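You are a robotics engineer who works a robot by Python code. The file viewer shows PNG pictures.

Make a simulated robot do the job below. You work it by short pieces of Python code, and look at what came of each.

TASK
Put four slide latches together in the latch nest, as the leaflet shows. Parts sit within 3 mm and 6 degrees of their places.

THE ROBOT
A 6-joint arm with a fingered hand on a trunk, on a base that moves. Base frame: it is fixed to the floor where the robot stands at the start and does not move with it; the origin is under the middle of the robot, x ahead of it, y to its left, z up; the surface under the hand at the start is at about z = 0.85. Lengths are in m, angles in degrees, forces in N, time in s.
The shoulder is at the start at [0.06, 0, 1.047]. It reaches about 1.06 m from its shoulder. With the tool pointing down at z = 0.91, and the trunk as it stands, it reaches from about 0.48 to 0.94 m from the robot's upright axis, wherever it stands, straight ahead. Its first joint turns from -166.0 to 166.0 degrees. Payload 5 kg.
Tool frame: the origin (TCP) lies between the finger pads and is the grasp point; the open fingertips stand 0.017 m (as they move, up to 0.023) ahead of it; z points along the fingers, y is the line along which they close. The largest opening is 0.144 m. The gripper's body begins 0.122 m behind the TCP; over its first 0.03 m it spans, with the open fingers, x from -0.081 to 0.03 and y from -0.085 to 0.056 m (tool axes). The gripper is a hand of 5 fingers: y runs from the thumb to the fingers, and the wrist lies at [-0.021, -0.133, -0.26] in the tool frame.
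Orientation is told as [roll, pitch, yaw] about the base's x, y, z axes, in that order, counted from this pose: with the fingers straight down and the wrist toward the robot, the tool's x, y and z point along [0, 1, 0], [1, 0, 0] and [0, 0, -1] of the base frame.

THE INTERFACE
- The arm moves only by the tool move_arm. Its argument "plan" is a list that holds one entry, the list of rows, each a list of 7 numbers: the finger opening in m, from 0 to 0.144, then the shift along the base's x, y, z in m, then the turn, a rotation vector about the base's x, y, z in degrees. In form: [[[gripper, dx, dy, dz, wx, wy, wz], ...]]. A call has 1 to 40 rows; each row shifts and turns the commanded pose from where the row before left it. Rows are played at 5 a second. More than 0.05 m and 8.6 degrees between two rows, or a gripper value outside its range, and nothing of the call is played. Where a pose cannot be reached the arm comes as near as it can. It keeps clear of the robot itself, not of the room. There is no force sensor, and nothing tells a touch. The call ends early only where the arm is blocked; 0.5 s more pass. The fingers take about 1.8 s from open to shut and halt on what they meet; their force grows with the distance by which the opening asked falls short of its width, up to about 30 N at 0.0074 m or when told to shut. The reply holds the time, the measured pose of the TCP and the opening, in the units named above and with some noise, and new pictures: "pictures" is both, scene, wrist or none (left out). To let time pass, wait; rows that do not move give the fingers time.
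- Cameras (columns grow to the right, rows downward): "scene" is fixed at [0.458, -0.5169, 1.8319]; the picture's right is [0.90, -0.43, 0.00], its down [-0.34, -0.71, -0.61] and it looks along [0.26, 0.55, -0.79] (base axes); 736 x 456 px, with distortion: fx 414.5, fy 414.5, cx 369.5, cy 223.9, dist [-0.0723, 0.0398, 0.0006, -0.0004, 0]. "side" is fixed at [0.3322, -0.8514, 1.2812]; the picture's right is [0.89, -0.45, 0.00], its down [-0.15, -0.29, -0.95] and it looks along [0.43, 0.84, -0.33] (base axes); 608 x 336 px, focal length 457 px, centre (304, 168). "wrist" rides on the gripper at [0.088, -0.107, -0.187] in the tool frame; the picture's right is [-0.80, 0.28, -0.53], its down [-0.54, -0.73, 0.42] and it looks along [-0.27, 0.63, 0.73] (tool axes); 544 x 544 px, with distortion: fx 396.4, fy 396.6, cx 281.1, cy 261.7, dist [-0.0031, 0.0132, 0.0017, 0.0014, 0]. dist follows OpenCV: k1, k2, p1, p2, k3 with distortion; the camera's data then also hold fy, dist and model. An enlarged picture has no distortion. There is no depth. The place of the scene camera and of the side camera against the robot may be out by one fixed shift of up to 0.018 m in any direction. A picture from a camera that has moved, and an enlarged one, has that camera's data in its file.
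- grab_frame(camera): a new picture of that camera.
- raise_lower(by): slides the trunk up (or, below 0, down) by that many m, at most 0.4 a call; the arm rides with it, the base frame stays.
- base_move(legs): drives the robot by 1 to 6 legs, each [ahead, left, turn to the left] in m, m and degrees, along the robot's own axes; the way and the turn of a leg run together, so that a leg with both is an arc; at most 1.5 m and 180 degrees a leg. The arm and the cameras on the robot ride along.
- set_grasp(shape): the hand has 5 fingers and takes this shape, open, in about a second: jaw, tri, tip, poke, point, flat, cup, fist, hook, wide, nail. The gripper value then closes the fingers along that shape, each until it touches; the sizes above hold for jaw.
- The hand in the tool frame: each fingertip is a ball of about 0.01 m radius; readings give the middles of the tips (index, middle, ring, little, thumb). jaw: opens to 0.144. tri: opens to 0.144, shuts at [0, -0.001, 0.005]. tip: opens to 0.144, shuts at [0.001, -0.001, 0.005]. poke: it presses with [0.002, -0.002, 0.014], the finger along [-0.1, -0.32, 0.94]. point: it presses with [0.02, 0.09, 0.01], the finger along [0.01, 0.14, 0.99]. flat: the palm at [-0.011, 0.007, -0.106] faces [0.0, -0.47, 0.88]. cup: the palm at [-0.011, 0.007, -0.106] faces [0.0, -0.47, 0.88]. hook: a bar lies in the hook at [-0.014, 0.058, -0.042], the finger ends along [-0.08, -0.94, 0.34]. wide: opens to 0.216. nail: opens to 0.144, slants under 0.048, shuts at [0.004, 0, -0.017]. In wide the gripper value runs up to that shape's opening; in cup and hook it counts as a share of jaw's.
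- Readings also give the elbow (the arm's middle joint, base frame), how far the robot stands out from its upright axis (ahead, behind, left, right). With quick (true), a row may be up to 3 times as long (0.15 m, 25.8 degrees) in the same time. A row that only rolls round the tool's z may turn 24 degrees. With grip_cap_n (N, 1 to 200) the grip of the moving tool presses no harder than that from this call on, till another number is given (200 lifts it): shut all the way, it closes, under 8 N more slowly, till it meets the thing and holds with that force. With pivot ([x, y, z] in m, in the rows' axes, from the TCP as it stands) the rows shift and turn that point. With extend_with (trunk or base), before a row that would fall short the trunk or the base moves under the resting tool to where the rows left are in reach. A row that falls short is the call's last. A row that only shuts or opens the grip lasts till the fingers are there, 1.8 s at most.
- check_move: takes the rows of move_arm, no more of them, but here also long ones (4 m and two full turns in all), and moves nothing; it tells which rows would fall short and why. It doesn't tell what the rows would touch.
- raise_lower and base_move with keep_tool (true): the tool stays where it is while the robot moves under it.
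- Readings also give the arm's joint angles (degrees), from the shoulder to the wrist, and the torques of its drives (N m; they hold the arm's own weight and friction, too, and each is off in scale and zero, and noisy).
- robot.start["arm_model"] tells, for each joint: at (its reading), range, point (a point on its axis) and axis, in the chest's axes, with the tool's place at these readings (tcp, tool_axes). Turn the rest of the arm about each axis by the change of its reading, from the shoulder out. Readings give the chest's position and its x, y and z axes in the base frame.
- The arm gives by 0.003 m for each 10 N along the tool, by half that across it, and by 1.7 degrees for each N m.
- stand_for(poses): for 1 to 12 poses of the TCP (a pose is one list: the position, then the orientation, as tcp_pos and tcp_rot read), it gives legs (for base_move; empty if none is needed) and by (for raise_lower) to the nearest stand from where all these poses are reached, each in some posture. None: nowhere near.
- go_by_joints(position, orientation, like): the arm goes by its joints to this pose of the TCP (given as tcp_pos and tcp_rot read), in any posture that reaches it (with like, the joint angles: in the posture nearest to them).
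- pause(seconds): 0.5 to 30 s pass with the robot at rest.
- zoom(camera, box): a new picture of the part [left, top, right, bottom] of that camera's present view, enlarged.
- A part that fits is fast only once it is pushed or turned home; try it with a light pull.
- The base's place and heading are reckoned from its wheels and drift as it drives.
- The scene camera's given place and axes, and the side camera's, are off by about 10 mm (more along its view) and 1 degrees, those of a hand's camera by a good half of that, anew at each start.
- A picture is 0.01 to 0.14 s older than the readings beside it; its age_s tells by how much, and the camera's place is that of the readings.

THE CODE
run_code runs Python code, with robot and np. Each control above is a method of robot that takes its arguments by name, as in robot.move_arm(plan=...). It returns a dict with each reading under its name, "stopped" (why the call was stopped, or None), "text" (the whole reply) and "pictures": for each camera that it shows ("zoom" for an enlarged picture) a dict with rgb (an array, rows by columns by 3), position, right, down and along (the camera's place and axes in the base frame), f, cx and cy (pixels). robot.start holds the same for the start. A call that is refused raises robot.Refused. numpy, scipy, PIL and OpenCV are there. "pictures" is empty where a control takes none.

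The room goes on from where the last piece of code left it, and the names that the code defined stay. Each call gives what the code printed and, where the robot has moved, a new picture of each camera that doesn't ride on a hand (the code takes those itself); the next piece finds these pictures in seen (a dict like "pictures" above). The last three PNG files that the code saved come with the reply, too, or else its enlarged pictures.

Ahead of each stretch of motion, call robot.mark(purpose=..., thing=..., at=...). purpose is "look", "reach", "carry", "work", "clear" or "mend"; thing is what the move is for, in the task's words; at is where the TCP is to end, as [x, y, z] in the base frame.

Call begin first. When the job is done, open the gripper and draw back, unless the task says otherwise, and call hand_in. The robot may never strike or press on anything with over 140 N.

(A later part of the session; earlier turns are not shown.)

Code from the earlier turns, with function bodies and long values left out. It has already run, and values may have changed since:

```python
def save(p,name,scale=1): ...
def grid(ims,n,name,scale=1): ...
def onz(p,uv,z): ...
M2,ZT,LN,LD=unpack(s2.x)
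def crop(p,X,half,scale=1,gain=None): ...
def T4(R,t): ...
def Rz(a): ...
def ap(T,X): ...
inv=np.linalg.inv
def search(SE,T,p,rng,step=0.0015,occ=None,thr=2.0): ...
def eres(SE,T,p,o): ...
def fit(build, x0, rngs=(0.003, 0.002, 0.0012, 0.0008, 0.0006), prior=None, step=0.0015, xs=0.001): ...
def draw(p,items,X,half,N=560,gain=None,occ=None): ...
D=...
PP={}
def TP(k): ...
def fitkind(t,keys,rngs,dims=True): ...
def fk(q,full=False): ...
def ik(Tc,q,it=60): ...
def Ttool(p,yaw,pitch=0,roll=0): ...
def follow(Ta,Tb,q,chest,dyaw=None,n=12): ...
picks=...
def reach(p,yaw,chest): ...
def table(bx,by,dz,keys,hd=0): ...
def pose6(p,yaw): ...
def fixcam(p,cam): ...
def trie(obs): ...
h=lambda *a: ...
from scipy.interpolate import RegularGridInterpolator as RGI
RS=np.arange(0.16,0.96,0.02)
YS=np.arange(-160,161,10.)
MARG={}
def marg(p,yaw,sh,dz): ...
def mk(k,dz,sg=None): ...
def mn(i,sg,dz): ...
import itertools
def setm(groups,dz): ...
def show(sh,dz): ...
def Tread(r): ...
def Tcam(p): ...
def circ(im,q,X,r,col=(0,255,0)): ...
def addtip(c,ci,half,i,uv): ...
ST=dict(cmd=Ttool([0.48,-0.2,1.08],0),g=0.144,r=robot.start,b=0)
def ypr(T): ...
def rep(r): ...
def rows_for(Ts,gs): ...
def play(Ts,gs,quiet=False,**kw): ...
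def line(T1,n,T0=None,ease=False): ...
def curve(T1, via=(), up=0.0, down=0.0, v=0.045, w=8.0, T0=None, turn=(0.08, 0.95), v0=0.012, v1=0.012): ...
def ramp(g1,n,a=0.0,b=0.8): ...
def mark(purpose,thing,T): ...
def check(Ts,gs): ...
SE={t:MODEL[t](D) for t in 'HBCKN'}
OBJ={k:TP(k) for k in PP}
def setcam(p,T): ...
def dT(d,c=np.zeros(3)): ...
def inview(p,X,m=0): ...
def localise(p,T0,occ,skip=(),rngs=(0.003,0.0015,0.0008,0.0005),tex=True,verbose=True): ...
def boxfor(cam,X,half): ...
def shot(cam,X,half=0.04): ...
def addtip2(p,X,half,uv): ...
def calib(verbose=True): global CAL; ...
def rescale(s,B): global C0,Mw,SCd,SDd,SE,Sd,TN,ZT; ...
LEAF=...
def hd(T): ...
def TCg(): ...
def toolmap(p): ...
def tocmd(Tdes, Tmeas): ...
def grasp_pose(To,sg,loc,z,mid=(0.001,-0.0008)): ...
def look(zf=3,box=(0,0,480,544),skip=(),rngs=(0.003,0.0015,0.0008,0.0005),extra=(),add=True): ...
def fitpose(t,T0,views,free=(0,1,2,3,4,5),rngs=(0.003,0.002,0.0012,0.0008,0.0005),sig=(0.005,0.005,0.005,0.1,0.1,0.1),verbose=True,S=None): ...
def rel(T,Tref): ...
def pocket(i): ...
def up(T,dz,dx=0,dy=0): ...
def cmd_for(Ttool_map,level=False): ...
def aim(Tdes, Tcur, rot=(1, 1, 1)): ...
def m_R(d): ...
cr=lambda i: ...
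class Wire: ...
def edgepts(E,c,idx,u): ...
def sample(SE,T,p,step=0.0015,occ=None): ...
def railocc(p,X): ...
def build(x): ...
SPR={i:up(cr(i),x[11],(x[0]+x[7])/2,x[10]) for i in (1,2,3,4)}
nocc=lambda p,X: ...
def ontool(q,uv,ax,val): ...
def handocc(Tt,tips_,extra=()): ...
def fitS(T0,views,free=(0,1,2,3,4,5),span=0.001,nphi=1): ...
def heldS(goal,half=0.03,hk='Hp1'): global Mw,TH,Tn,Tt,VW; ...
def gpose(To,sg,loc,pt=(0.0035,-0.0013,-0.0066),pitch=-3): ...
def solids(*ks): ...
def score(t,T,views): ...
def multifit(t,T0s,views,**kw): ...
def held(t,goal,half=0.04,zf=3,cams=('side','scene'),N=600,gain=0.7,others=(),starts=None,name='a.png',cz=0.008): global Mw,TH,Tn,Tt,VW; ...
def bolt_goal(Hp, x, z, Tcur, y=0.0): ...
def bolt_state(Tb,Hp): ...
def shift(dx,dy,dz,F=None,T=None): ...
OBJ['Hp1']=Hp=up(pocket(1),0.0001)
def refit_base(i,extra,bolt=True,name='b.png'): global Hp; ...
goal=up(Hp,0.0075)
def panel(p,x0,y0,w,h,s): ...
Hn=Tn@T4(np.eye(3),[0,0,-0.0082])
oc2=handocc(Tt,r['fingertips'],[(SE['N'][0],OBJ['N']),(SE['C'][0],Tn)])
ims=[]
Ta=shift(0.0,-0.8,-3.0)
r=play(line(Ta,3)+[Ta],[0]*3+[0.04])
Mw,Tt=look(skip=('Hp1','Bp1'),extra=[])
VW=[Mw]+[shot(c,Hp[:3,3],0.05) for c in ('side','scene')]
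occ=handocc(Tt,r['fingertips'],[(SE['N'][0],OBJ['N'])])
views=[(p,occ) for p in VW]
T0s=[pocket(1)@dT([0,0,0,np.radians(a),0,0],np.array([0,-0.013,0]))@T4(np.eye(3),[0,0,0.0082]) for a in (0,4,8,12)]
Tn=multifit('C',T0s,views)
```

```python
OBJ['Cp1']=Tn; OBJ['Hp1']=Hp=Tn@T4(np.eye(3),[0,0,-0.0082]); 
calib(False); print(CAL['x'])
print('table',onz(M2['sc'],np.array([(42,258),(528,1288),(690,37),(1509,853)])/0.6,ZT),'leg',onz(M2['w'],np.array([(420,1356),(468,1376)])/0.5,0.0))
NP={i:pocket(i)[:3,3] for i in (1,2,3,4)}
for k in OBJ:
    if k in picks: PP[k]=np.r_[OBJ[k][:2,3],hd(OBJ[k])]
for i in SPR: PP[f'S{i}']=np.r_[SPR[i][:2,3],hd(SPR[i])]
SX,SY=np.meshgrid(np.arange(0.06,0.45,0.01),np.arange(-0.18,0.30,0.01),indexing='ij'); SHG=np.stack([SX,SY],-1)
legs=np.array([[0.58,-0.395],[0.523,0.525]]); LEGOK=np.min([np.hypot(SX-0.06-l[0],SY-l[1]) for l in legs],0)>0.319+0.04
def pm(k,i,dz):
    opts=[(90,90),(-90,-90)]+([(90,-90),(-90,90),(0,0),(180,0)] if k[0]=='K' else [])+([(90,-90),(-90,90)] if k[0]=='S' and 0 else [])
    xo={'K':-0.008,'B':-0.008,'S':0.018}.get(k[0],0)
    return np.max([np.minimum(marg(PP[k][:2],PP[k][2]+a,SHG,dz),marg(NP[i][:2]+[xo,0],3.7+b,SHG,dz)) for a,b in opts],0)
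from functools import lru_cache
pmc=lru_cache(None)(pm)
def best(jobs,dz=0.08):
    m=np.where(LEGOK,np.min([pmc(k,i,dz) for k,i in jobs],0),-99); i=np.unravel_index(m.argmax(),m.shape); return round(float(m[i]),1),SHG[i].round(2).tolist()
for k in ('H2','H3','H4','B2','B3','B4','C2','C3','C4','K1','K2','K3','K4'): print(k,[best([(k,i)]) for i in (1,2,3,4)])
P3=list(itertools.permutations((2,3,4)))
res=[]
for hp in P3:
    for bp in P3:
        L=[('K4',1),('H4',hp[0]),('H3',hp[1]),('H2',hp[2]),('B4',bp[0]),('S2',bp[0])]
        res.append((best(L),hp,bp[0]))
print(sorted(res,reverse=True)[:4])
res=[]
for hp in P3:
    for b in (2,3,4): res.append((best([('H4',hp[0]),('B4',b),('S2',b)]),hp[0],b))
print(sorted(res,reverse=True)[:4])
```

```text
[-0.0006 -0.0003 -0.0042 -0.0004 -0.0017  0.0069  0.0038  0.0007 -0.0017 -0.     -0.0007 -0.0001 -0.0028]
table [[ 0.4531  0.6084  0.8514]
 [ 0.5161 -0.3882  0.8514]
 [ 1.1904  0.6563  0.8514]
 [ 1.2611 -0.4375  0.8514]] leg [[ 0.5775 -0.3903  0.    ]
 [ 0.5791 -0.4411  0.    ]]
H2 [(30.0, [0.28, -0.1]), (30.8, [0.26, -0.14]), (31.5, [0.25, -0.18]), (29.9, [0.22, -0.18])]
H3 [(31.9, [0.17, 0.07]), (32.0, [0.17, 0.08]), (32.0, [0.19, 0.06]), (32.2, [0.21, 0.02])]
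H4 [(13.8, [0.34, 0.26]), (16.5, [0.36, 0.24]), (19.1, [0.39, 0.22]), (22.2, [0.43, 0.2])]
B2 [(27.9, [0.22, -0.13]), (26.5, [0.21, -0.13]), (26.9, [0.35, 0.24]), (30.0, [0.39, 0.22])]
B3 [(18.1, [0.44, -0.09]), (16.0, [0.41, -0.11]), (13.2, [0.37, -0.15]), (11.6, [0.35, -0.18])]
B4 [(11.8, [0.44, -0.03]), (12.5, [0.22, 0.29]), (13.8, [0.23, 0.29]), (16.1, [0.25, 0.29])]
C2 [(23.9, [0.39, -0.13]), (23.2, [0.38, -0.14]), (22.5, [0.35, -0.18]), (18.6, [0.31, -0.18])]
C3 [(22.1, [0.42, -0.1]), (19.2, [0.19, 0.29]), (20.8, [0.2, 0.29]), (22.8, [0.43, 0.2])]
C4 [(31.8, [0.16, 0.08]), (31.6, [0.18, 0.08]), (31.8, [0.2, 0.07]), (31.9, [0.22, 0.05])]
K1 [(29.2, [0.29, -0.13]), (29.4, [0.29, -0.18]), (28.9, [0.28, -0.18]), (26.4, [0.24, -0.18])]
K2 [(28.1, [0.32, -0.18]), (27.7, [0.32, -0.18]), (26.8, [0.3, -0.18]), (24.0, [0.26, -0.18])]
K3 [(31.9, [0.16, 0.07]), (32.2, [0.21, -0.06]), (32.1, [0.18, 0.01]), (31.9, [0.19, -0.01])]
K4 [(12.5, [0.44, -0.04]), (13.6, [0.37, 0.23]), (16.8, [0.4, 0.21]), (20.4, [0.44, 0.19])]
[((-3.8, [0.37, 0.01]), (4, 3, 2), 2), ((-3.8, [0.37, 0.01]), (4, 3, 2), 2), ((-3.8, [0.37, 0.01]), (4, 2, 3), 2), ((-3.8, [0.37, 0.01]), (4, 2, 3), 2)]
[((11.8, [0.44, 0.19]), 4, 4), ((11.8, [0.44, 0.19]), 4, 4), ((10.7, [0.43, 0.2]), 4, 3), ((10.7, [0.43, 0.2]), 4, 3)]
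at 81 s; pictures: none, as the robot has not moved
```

```python
def simpath(Tlist,sh,dz,q0,hd_=0):
    ch=T4(Rz(hd_),[sh[0]-0.06*np.cos(np.radians(hd_)),sh[1]-0.06*np.sin(np.radians(hd_)),1.047+dz]); q=np.array(q0,float); out=[]
    for T in Tlist:
        q,e=ik(inv(ch)@T,q,30); out.append(np.r_[q,e*1000])
    return np.array(out)
def trip(k,i,a,b,sh,dz,hd_=0,show=True):
    xo={'K':-0.008,'B':-0.008,'S':0.018}.get(k[0],0)
    A=Ttool([*PP[k][:2],ZT+0.015],(PP[k][2]+a+180)%360-180); B=Ttool([NP[i][0]+xo,NP[i][1],ZT+0.03],3.7+b)
    az=np.degrees(np.arctan2(A[1,3]-sh[1],A[0,3]-sh[0])); S=Ttool([sh[0]+0.6*np.cos(np.radians(az)),sh[1]+0.6*np.sin(np.radians(az)),0.95],az)
    q=simpath([S]*2,sh,dz,[-az+hd_,15,110,0,30,0],hd_)[-1,:6]
    o1=simpath(curve(A,down=0.05,T0=S),sh,dz,q,hd_); o2=simpath(curve(B,up=0.06,down=0.04,T0=A),sh,dz,o1[-1,:6],hd_)
    if show: print(k,i,a,b,sh,'pick',o1[-1].round(0),'place',o2[-1].round(0),'max q3 %.0f |q6| %.0f min q5 %.0f err %.1f'%(o2[:,2].max(),np.abs(o2[:,5]).max(),o2[:,4].min(),o2[:,6].max()))
    return o1,o2
for a in (90,-90):
    trip('H4',4,a,a,(0.44,0.19),0.08); trip('B4',4,a,a,(0.44,0.19),0.08)
trip('H4',3,90,90,(0.39,0.22),0.08); trip('B4',2,-90,-90,(0.22,0.29),0.08)
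for dz in MARG: print(dz); print(np.c_[YS[::2],MARG[dz].values[[5,7,9,12,16,22,26,28,30,32,34,36]][:,::2].T].round(0)); print(RS[[5,7,9,12,16,22,26,28,30,32,34,36]])
```

```text
H4 4 90 90 (0.44, 0.19) pick [ -19.   45.   83.   34.   57. -116.    0.] place [  57.   18.  126.   -6.   83. -172.   77.] max q3 132 |q6| 172 min q5 58 err 77.0
B4 4 90 90 (0.44, 0.19) pick [ -16.   63.   51.   -6.  110. -167.    0.] place [  58.   18.  127.   -7.   83. -172.   80.] max q3 129 |q6| 172 min q5 83 err 80.1
H4 4 -90 -90 (0.44, 0.19) pick [-40.  64.  48. -65. 115.  98.   0.] place [ 29. -35. 147. -68.  43.  90. 299.] max q3 147 |q6| 118 min q5 43 err 299.4
B4 4 -90 -90 (0.44, 0.19) pick [-36.  38.  97. -66.  56.  96.   0.] place [ 30. -47. 147. -62.  48.  78. 346.] max q3 147 |q6| 110 min q5 48 err 345.9
H4 3 90 90 (0.39, 0.22) pick [ -15.   51.   72.   28.   63. -117.    0.] place [  49.   18.  127.   -0.   81. -172.   47.] max q3 128 |q6| 172 min q5 65 err 47.4
B4 2 -90 -90 (0.22, 0.29) pick [-19.  62.  53. -57.  60.  63.   0.] place [  8.  13. 134. -74.  50. 115.   0.] max q3 134 |q6| 115 min q5 50 err 0.0
0.0
[[-160.   17.   21.   22.   24.   24.   11.  -30.  -30.  -30.  -30.  -30.  -30.]
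 [-140.   13.   20.   27.   30.   26.   15.  -30.  -30.  -30.  -30.  -30.  -30.]
 [-120.    8.   14.   21.   31.   28.   19.    8.  -30.  -30.  -30.  -30.  -30.]
 [-100.    2.    8.   14.   24.   31.   23.   15.    9.  -30.  -30.  -30.  -30.]
 [ -80.  -30.    1.    6.   16.   29.   26.   20.   16.   10.  -30.  -30.  -30.]
 [ -60.  -30.  -30.  -30.    8.   21.   30.   24.   20.   16.   11.   -1.  -30.]
 [ -40.  -30.  -30.  -30.    2.   14.   32.   27.   23.   20.   16.   10.  -30.]
 [ -20.  -30.  -30.  -30.  -30.   11.   32.   28.   25.   22.   18.   13.    6.]
 [   0.  -30.  -30.  -30.  -30.   11.   32.   28.   25.   22.   18.   13.    7.]
 [  20.  -30.  -30.  -30.    1.   14.   32.   27.   24.   20.   16.   11.  -30.]
 [  40.  -30.  -30.  -30.    7.   20.   30.   24.   21.   17.   12.    3.  -30.]
 [  60.  -30.  -30.    6.   15.   28.   27.   20.   16.   11.   -1.  -30.  -30.]
 [  80.    1.    7.   13.   18.   21.   23.   15.   10.  -30.  -30.  -30.  -30.]
 [ 100.    5.    6.    7.    9.   11.   14.    9.  -30.  -30.  -30.  -30.  -30.]
 [ 120.  -30.  -30.  -30.  -30.    0.    0.  -30.  -30.  -30.  -30.  -30.  -30.]
 [ 140.  -30.  -30.  -30.  -30.  -30.  -30.  -30.  -30.  -30.  -30.  -30.  -30.]
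 [ 160.  -30.  -30.  -30.  -30.  -30.  -30.  -30.  -30.  -30.  -30.  -30.  -30.]]
[0.26 0.3  0.34 0.4  0.48 0.6  0.68 0.72 0.76 0.8  0.84 0.88]
0.08
[[-160.   15.   16.   17.   20.   24.   12.  -30.  -30.  -30.  -30.  -30.  -30.]
 [-140.   11.   18.   22.   25.   26.   16.  -30.  -30.  -30.  -30.  -30.  -30.]
 [-120.    6.   12.   19.   29.   29.   19.    9.  -30.  -30.  -30.  -30.  -30.]
 [-100.  -30.    6.   12.   22.   32.   23.   16.   10.  -30.  -30.  -30.  -30.]
 [ -80.  -30.  -30.    4.   14.   27.   27.   21.   17.   11.    1.  -30.  -30.]
 [ -60.  -30.  -30.  -30.    6.   19.   30.   24.   21.   17.   12.    4.  -30.]
 [ -40.  -30.  -30.  -30.  -30.   12.   33.   27.   24.   21.   17.   11.    0.]
 [ -20.  -30.  -30.  -30.  -30.    9.   30.   29.   26.   22.   19.   14.    8.]
 [   0.  -30.  -30.  -30.  -30.    8.  -30.  -30.  -30.  -30.  -30.  -30.  -30.]
 [  20.  -30.  -30.  -30.  -30.   12.   33.   27.   24.   21.   17.   12.    2.]
 [  40.  -30.  -30.  -30.    5.   18.   30.   25.   21.   17.   13.    5.  -30.]
 [  60.  -30.  -30.    4.   13.   27.   27.   21.   17.   12.    3.  -30.  -30.]
 [  80.  -30.    5.   11.   21.   32.   24.   16.   11.  -30.  -30.  -30.  -30.]
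 [ 100.    6.   12.   18.   29.   29.   20.   10.  -30.  -30.  -30.  -30.  -30.]
 [ 120.   11.   17.   24.   32.   27.   16.  -30.  -30.  -30.  -30.  -30.  -30.]
 [ 140.   15.   21.   29.   31.   25.   13.  -30.  -30.  -30.  -30.  -30.  -30.]
 [ 160.   16.   24.   31.   30.   24.   10.  -30.  -30.  -30.  -30.  -30.  -30.]]
[0.26 0.3  0.34 0.4  0.48 0.6  0.68 0.72 0.76 0.8  0.84 0.88]
at 81 s; pictures: none, as the robot has not moved
```

```python
RS=np.arange(0.20,0.93,0.01); YS=np.arange(-150,141,5.); QT={}
def qtable(dz):
    Qt=np.full((len(RS),len(YS),6),np.nan); z=ZT+0.02-1.047-dz; i0=int(np.argmin(abs(RS-0.5)))
    for yj,seed,js in ((93.5,[0,20,110,17,80,-140],None),(-86.5,[-25,20,110,-60,84,103],None)):
        j0=int(np.argmin(abs(YS-yj))); qc,_=ik(Ttool([0.06+RS[i0],0,z],YS[j0]),seed)
        side=[j for j in range(len(YS)) if (YS[j]>=0)==(yj>0)]
        for js in ([j for j in side if j>=j0],[j for j in side if j<=j0][::-1]):
            qy=qc
            for j in js:
                qy,e=ik(Ttool([0.06+RS[i0],0,z],YS[j]),qy,25)
                for iis in (range(i0,len(RS)),range(i0,-1,-1)):
                    q=qy
                    for i in iis:
                        q,e=ik(Ttool([0.06+RS[i],0,z],YS[j]),q,25)
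                        if e>2e-4: break
                        Qt[i,j]=q
    return Qt
for dz in (0.0,0.07):
    Qt=QT[dz]=qtable(dz); Mg=np.nan_to_num(np.minimum(np.minimum(147-Qt[...,2],(Qt[...,2]-15)/3),(172-abs(Qt[...,5]))/1.5),nan=-10)
    MARG[dz]=RGI((RS,YS),Mg,bounds_error=False,fill_value=-30)
MARG.pop(0.08,None); pmc=lru_cache(None)(pm)
def best(jobs,dz,picksonly=()):
    ok=LEGOK&((dz>0.06)|(SX+0.127+0.02<0.4915-0.0632*SY))
    m=np.where(ok,np.min([pmc(k,i,dz) for k,i in jobs]+[marg(PP[k][:2],PP[k][2]+picks[k],SHG,dz) for k in picksonly],0),-99); i=np.unravel_index(m.argmax(),m.shape); return round(float(m[i]),1),SHG[i].round(2).tolist()
for dz in MARG:
    print('dz',dz)
    for nm,J,po in (('K4,H4->2',[('K4',1),('H4',2)],()),('K4,H4->3',[('K4',1),('H4',3)],()),('K4,H4->4,B4->2',[('K4',1),('H4',4),('B4',2),('S2',2)],()),('H4->2',[('H4',2)],()),('H4->3,B4->2',[('H4',3),('B4',2),('S2',2)],()),('H4->2,B4->4',[('H4',2),('B4',4),('S2',4)],()),
       ('K4,H4->2,H3->3,S,pick B4',[('K4',1),('H4',2),('H3',3),('S2',2),('S3',3)],('B4',)),('B4,K4 ->4',[('B4',4),('K4',4),('S2',2),('S3',3),('S4',4)],()),
       ('R',[('B3',3),('B2',4),('C2',3),('C3',2),('C4',4),('K1',2),('K2',3),('K3',4),('H2',4)],()),('R+B4 place',[('B3',3),('B2',4),('C2',3),('C3',2),('C4',4),('K1',2),('K2',3),('K3',4),('S4',4),('H2',2)],())):
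        print('  ',nm,best(J,dz,po))
print([ (k,marg(PP[k][:2],PP[k][2]+picks[k],np.array([0.06,0]),0.0).round(1)) for k in ('H2','H3','K3','K1')])
```

```text
dz 0.0
   K4,H4->2 (2.7, [0.33, 0.18])
   K4,H4->3 (-0.8, [0.33, 0.15])
   K4,H4->4,B4->2 (-7.8, [0.33, 0.11])
   H4->2 (6.5, [0.33, 0.13])
   H4->3,B4->2 (0.4, [0.32, 0.12])
   H4->2,B4->4 (2.6, [0.31, 0.19])
   K4,H4->2,H3->3,S,pick B4 (-0.8, [0.33, 0.15])
   B4,K4 ->4 (10.2, [0.27, 0.29])
   R (6.7, [0.33, -0.17])
   R+B4 place (6.7, [0.33, -0.17])
dz 0.07
   K4,H4->2 (4.1, [0.35, 0.08])
   K4,H4->3 (3.5, [0.37, 0.04])
   K4,H4->4,B4->2 (1.8, [0.38, 0.0])
   H4->2 (5.9, [0.34, 0.09])
   H4->3,B4->2 (2.0, [0.37, 0.02])
   H4->2,B4->4 (2.3, [0.3, 0.19])
   K4,H4->2,H3->3,S,pick B4 (2.4, [0.35, 0.08])
   B4,K4 ->4 (10.2, [0.26, 0.29])
   R (5.2, [0.33, -0.14])
   R+B4 place (5.2, [0.33, -0.14])
[('H2', array([-0.5])), ('H3', array([21.8])), ('K3', array([22.1])), ('K1', array([-10.]))]
at 81 s; pictures: none, as the robot has not moved
```

```python
OFF=np.array([0.001,0.0008,0.001])
G=gpose(OBJ['K3'],90,(0,0,0.0),pt=(0.0037,-0.0015,-0.0062),pitch=0); print(ypr(G))
Tc=cmd_for(G); Tc[2,3]+=0.02
Tm=Ttool([0.612,0.215,0.935],99)
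mark('clear','cover',Tm)
Ts=curve(Tm,up=0.035,v0=0.01,v1=0.015); r=play(Ts,[0.04]*len(Ts),quiet=True)
mark('reach','knob',cmd_for(G))
r=robot.set_grasp(shape='nail'); ST['r']=r; ST['g']=0.144
Ts=curve(Tc,down=0.045,v=0.016,v0=0.012,v1=0.008); print(len(Ts))
if check(Ts,[0.03]*len(Ts)): r=play(Ts,[0.03]*len(Ts))
def prelook(k,half=0.045,name='a.png',cams=('side',)):
    global Mw,Tt,VW
    Mw,Tt=look(skip=(k,)); occ=handocc(Tt,ST['r']['fingertips']); X=OBJ[k][:3,3]+[0,0,0.012]; VW=[Mw]+[shot(c,X,half) for c in cams]
    T=fitpose(k[0],OBJ[k],[(p,occ) for p in VW],free=(0,1,5),verbose=False); sc=score(k[0],T,[(Mw,occ)]); print(k,'moved',rel(T,OBJ[k]),'score %.2f'%sc)
    grid([draw(p,[(SE[k[0]],T)],X,half,600,0.7,occ) for p in VW],len(VW),name)
    if sc>0.4: OBJ[k]=T
    return sc>0.4
prelook('K3',0.04)
```

```text
[  0.       0.     107.8527]
9
t 84.9 stopped None tcp [0.5807, 0.3107, 0.8654] [0.1, 0.1, 107.7] open 0.035 cmd [0.5813 0.3117 0.8662] [  0.     0.   107.85]
  tips [0.0028, 0.0261, -0.0155] [0.0019, -0.0318, -0.0168] q [-18.1, 36.2, 0.0, 85.5, 19.9, 76.7, -131.7] chest [0.0017, 0.0023, 1.0462]
loc ['C4'] tex 7 mad 0.49 inl 0.99 d mm [ 0.31  0.73 -0.4 ] deg [-0.19  0.2   0.12] sd [0.09 0.28 0.35] [0.082 0.113 0.051]
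tool in map [0.5793 0.3113 0.8657] [  0.37   0.2  108.06] minus cmd [-2.05 -0.41 -0.55]
K3 moved [ 0.33 -0.28  0.    0.    0.    0.52] score 0.68
at 85 s; pictures: scene, side, a.png
```

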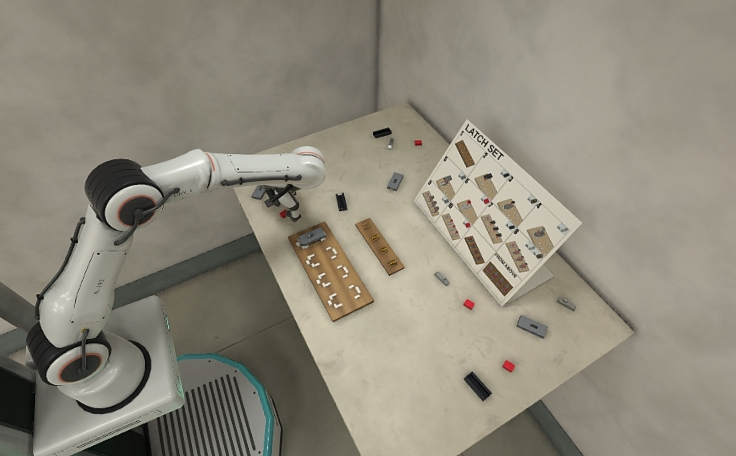

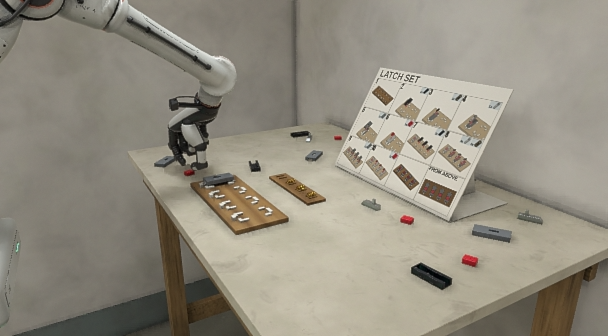

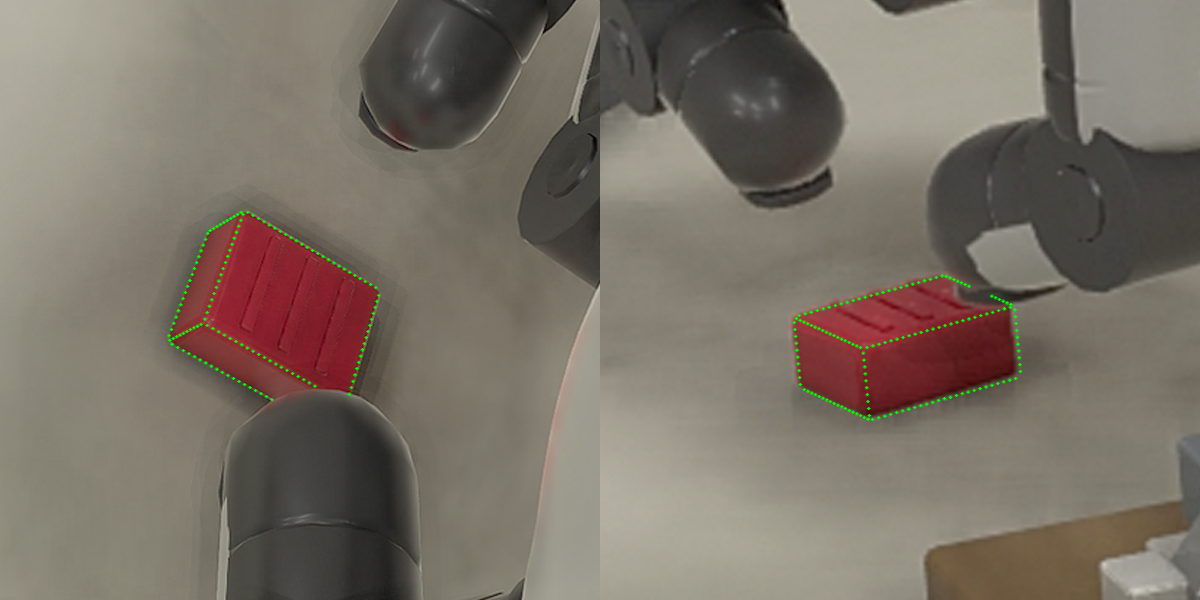

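```python
import inspect
names=['Ttool','ypr','curve','line','play','check','mark','cmd_for','tocmd','aim','shift','grasp_pose','gpose','pocket','up','dT','hd','rel','look','prelook','held','heldS','fitS','refit_base','fitpose','multifit','score','bolt_goal','bolt_state','shot','handocc','nocc','solids','crop','draw','grid','calib','trip','simpath','marg']
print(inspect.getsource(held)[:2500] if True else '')
p=robot.grab_frame(camera='scene')['pictures']['scene']; q=robot.grab_frame(camera='side')['pictures']['side']; w=robot.grab_frame(camera='wrist')['pictures']['wrist']
grid([p,q,w],3,'a.png',0.8)
X=OBJ['K3'][:3,3]+[0,0,0.012]
grid([crop(Mw,X,0.045,800,0.8),crop(shot('side',X,0.045),X,0.045,800,0.8)],2,'b.png')
L=np.array(LEAF); print(L)
s=shot('scene',L.mean(0),0.24); save(s,'c.png',min(1,1700/s['rgb'].shape[1]))
```

```text
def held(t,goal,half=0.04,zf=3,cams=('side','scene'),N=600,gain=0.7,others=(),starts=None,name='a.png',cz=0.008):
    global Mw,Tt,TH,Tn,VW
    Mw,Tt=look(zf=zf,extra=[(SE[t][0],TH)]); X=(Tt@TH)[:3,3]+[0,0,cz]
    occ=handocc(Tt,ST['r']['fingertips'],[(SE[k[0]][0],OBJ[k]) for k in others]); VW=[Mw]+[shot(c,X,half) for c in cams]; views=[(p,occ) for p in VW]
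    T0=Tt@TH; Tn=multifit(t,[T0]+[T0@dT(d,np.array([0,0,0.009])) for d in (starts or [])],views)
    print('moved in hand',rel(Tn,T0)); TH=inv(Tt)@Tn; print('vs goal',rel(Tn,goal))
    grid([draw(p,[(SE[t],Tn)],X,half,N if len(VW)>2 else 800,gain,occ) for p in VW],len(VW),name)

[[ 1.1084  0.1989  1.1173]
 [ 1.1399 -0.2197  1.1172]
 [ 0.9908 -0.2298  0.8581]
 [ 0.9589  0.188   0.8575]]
at 85 s; pictures: a.png, b.png, c.png
```

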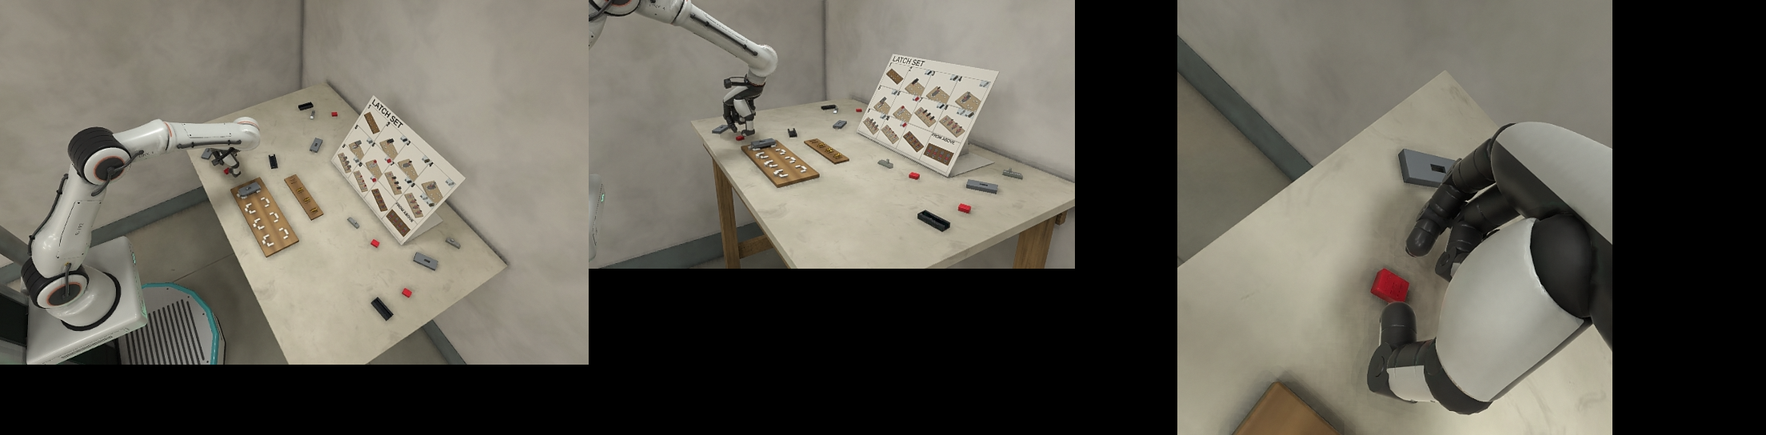

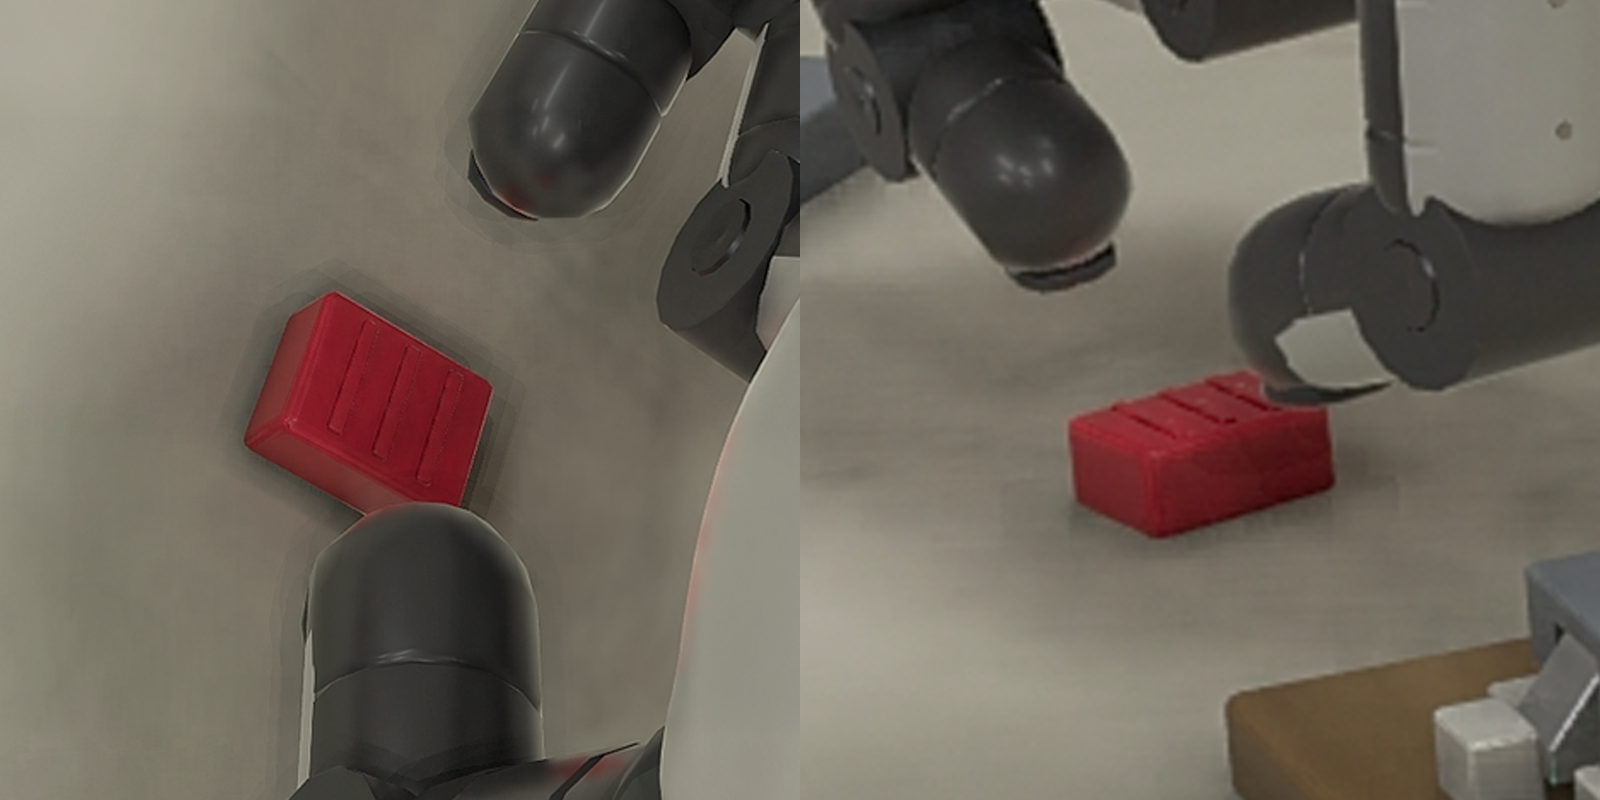

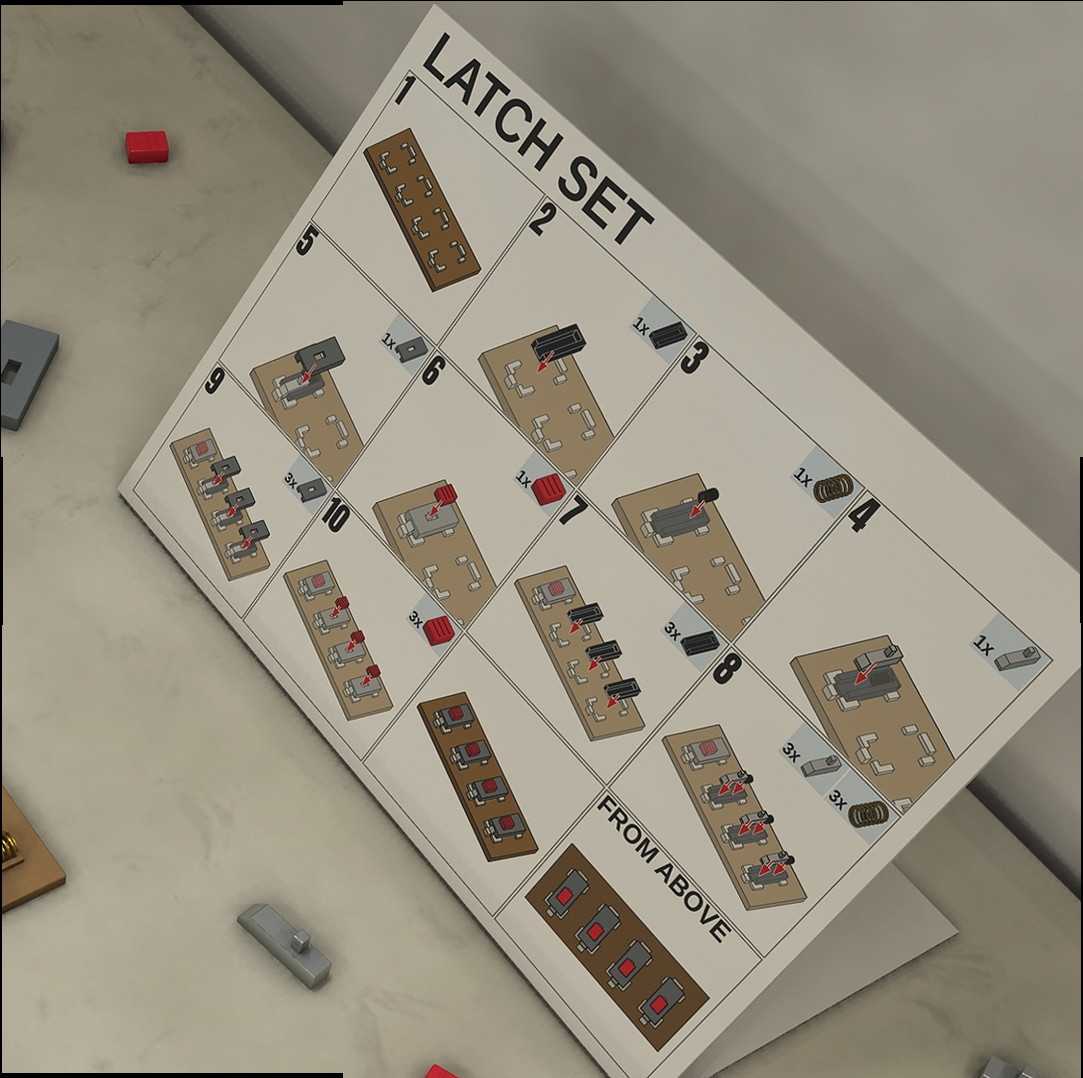

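```python
print(np.array(ST['r']['fingertips']).round(4))
C=ST['cmd'].copy(); C[:3,3]+=G[:3,3]-Tt[:3,3]
mark('reach','knob',C)
play(line(C,3,ease=True),[0.03]*3)
play([C],[0.0],grip_cap_n=6)
print(np.array(ST['r']['fingertips']).round(4))
K0=OBJ.pop('K3')
Mw,Tt=look(extra=[(SE['K'][0],inv(G)@K0)])
TH=inv(Tt)@K0
held('K',K0,half=0.035,cams=('side',))
print('TH',rel(TH,np.eye(4)))
```

```text
[[ 0.0028  0.0261 -0.0155]
 [-0.0127 -0.0054 -0.0668]
 [-0.0349 -0.0106 -0.0773]
 [-0.0526 -0.0126 -0.0868]
 [ 0.0019 -0.0318 -0.0168]]
t 86.0 stopped None tcp [0.5801, 0.3081, 0.8444] [0.1, 0.0, 107.6] open 0.0281 cmd [0.5824 0.3113 0.8458] [  0.     0.   107.85]
  tips [0.0029, 0.0253, -0.0162] [0.0028, -0.0254, -0.0177] q [-17.9, 37.9, 0.0, 85.9, 21.2, 74.9, -132.7] chest [0.0018, 0.0023, 1.0462]
t 87.5 stopped None tcp [0.5802, 0.3081, 0.8446] [0.1, 0.0, 107.6] open 0.0132 cmd [0.5824 0.3113 0.8458] [  0.     0.   107.85]
  tips [0.0051, 0.0149, -0.0158] [0.0032, -0.0197, -0.0182] q [-17.9, 37.8, 0.0, 85.9, 21.3, 74.9, -132.8] chest [0.0018, 0.0023, 1.0462]
[[ 0.0051  0.0149 -0.0158]
 [-0.0119 -0.0056 -0.075 ]
 [-0.0352 -0.0102 -0.0855]
 [-0.0508 -0.0116 -0.0944]
 [ 0.0032 -0.0197 -0.0182]]
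loc ['C4'] tex 6 mad 0.57 inl 0.97 d mm [ 0.26  1.2  -0.1 ] deg [-0.15  0.11  0.11] sd [0.07 0.38 0.5 ] [0.161 0.147 0.051]
tool in map [0.5803 0.3105 0.8454] [  0.2    0.08 107.94] minus cmd [-2.02 -0.82 -0.39]
loc ['C4'] tex 14 mad 0.62 inl 0.98 d mm [0.25 0.83 0.39] deg [-0.3  0.   0.1] sd [0.07 0.24 0.27] [0.07  0.093 0.049]
tool in map [0.5803 0.3101 0.8461] [  0.15   0.26 107.93] minus cmd [-2.05 -1.21  0.27]
scores [np.float64(0.68)]
moved in hand [-0.53  0.46  0.23  3.1   0.05  1.42]
vs goal [-0.69  0.11  0.89  2.93  0.01  1.41]
TH [   3.83   -0.94   -6.25 -176.82    0.15  178.14]
at 87 s; pictures: scene, side, a.png
```

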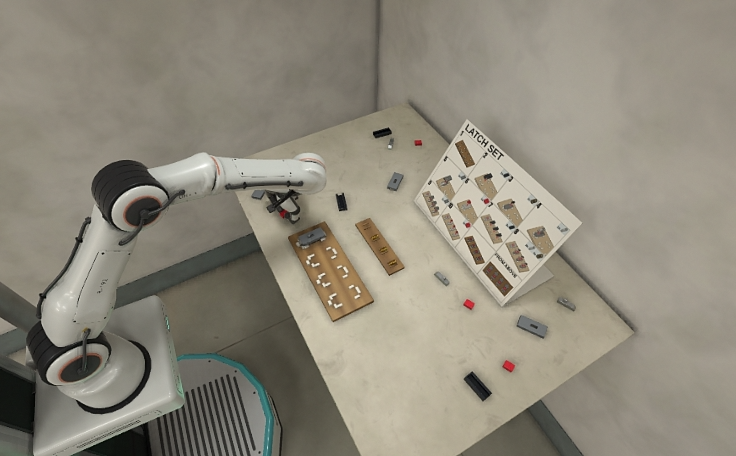

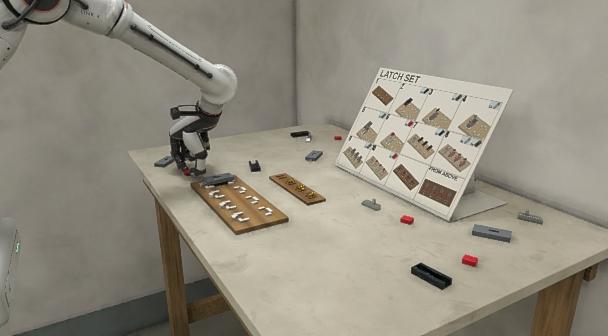

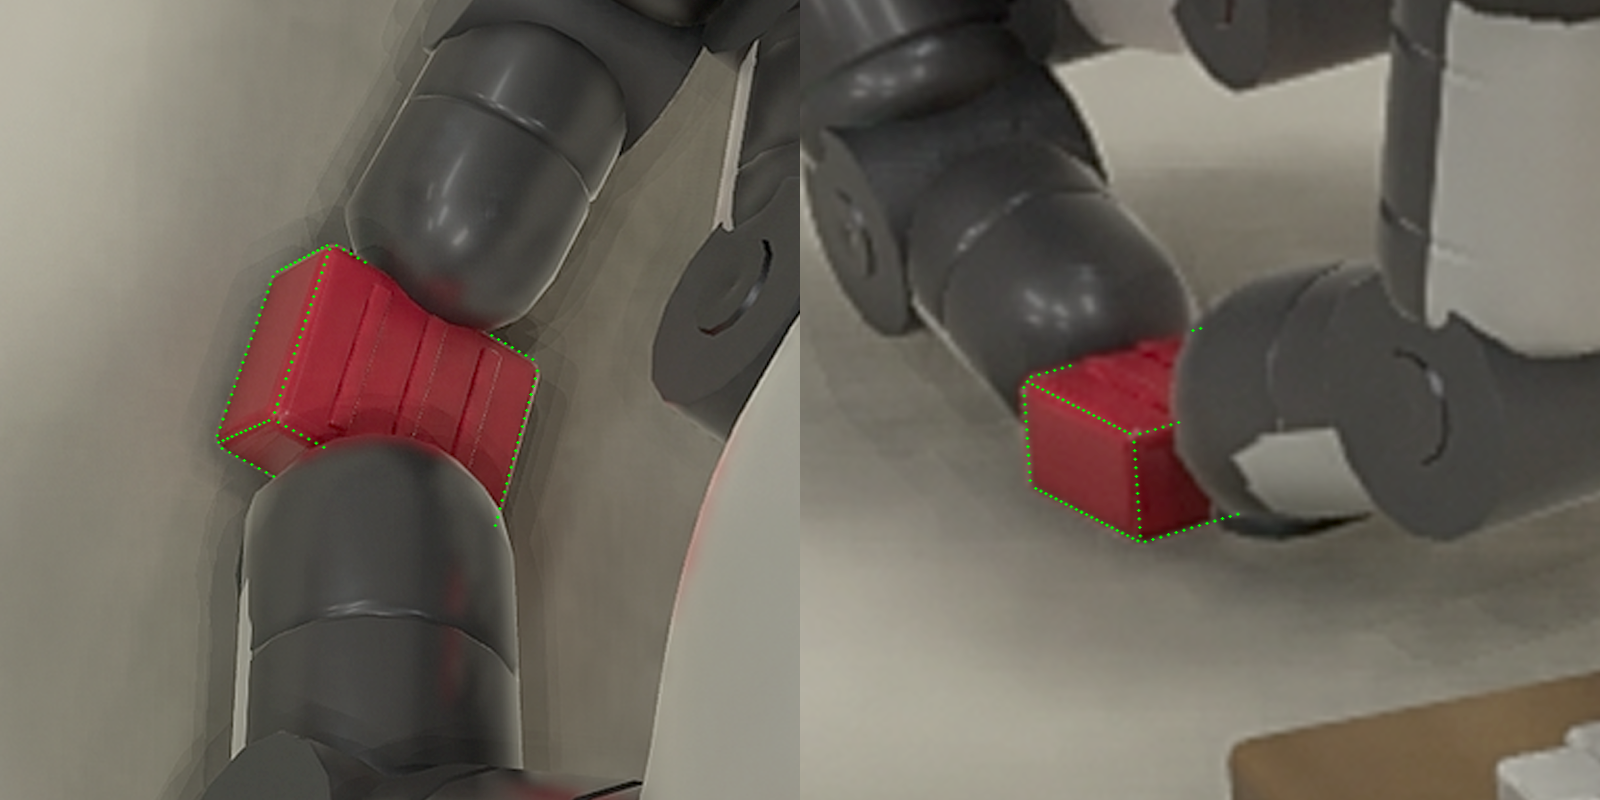

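```python
Hp=OBJ['Hp1']
pin=ap(OBJ['Bp1'],[D['Bpx'],0,D['Bph']]); print('pin top in housing',(ap(inv(Hp),pin)*1000).round(2))
Kg=T4(Hp[:3,:3],pin); Tg=Kg@inv(TH)
mark('carry','knob',Tg)
C=ST['cmd'].copy(); Ts=[]
for dz in (0.006,0.014,0.022,0.030):
    T=C.copy(); T[2,3]+=dz; Ts.append(T)
play(Ts,[0.0]*4)
held('K',Kg,half=0.035,cams=('side',))
print('TH',rel(TH,np.eye(4)))
```

```text
pin top in housing [-6.73  0.82 25.23]
t 88.9 stopped None tcp [0.5814, 0.3108, 0.8758] [0.1, 0.0, 107.6] open 0.0127 cmd [0.5824 0.3113 0.8758] [  0.     0.   107.85]
  tips [0.0051, 0.0149, -0.0158] [0.0032, -0.0197, -0.0182] q [-18.0, 35.6, 0.0, 84.9, 19.3, 77.8, -131.4] chest [0.0018, 0.0023, 1.0462]
loc ['C4'] tex 5 mad 0.46 inl 1.00 d mm [-0.36  1.05  1.2 ] deg [-0.05 -0.08 -0.02] sd [0.09 0.18 0.3 ] [0.085 0.135 0.042]
tool in map [0.5803 0.3106 0.876 ] [  0.     0.16 107.83] minus cmd [-2.06 -0.65  0.26]
scores [np.float64(0.71)]
moved in hand [-0.08 -0.15  0.02  0.17  1.64  0.07]
vs goal [-27.96 133.77  -6.53   3.13   1.69  15.91]
TH [   3.91   -1.09   -6.26 -176.64   -1.49  177.98]
at 89 s; pictures: scene, side, a.png
```

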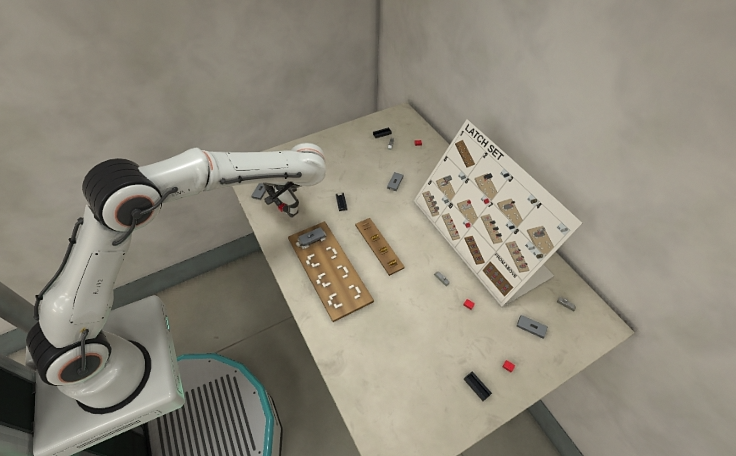

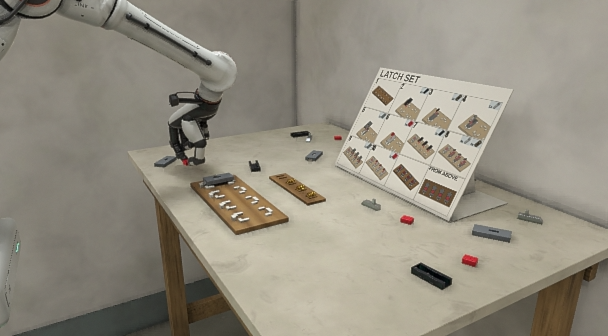

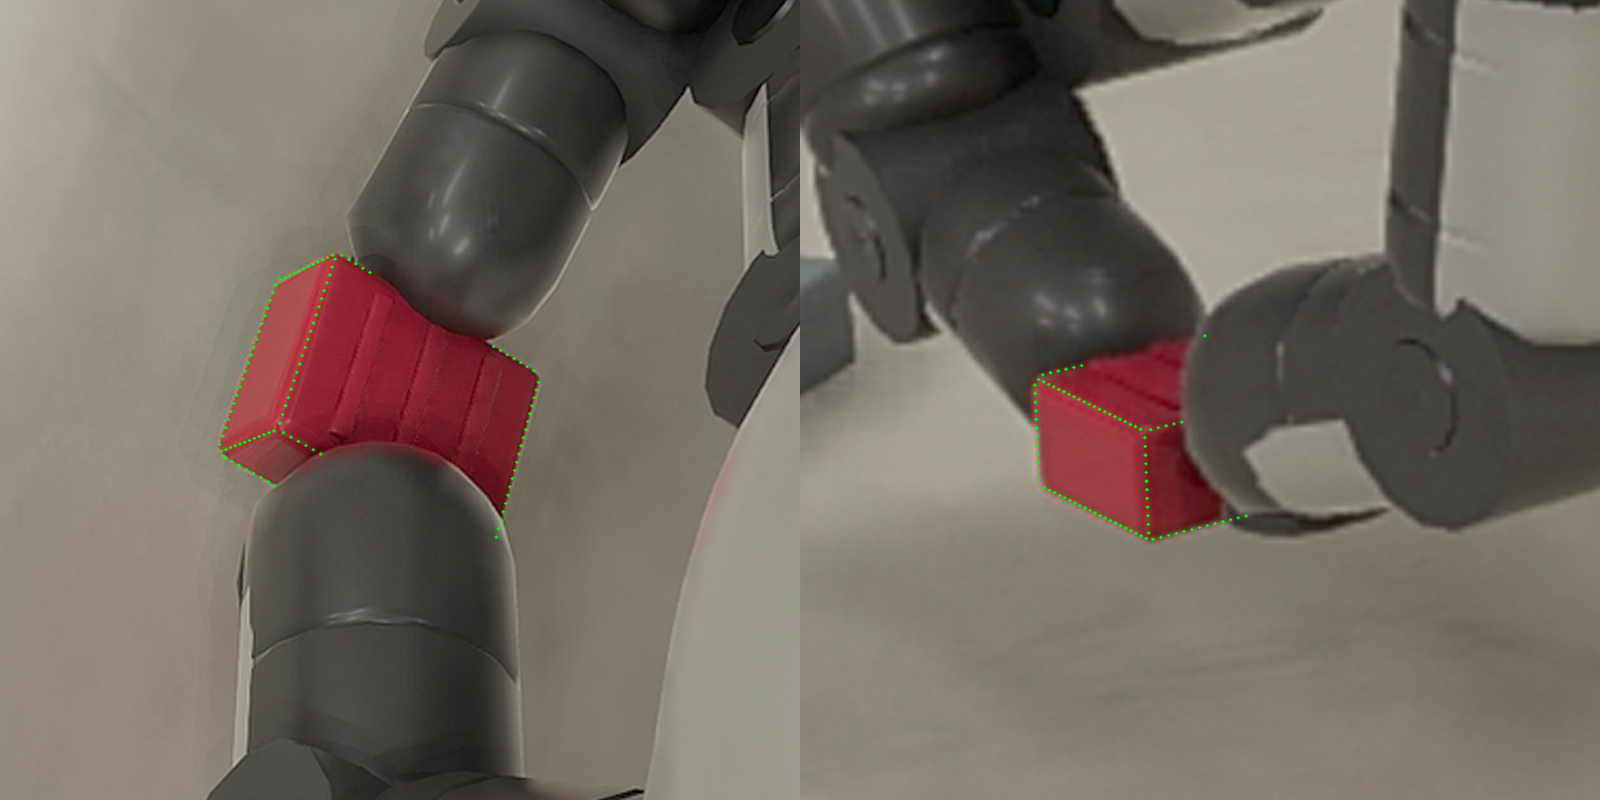

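```python
C=aim(up(Kg,0.026),Tn); print(C[:3,3],ypr(C))
Ts=curve(C,up=0.02,down=0.0,v=0.04); print(np.array([T[:3,3] for T in Ts]).round(4))
play(Ts,[0.0]*len(Ts))
held('K',Kg,half=0.045,cams=('side','scene'))
print('TH',rel(TH,np.eye(4)))
X=pin
grid([crop(p,X,0.045,600,0.7) for p in VW],3,'b.png')
```

```text
[0.62   0.1784 0.9082] [-1.7695  3.0158 91.9315]
[[0.5849 0.3025 0.8872]
 [0.5919 0.2778 0.8949]
 [0.6012 0.2448 0.9009]
 [0.6098 0.2146 0.9047]
 [0.616  0.1924 0.9069]
 [0.62   0.1784 0.9082]]
t 90.7 stopped None tcp [0.6193, 0.1767, 0.9084] [-1.6, 3.1, 92.0] open 0.0127 cmd [0.62   0.1784 0.9082] [-1.77  3.02 91.93]
  tips [0.0051, 0.0149, -0.0158] [0.0032, -0.0197, -0.0182] q [-5.6, 27.9, 0.0, 91.1, 17.9, 74.2, -126.4] chest [0.0018, 0.0019, 1.0462]
loc ['C4', 'N', 'Bp1', 'Cp1'] tex 49 mad 0.65 inl 0.89 d mm [ 0.51  0.47 -0.11] deg [ 0.02  0.03 -0.09] sd [0.03 0.02 0.05] [0.014 0.028 0.007]
tool in map [0.6182 0.1765 0.9082] [-1.66  3.11 92.08] minus cmd [-1.82 -1.81  0.02]
scores [np.float64(0.62)]
moved in hand [-0.31 -0.59  0.78 -0.59 -2.61 -1.37]
vs goal [-0.13 -1.79 26.54 -0.52 -2.51 -1.2 ]
TH [   4.17   -1.73   -7.01 -177.27    1.04  179.5 ]
at 91 s; pictures: scene, side, a.png, b.png
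```

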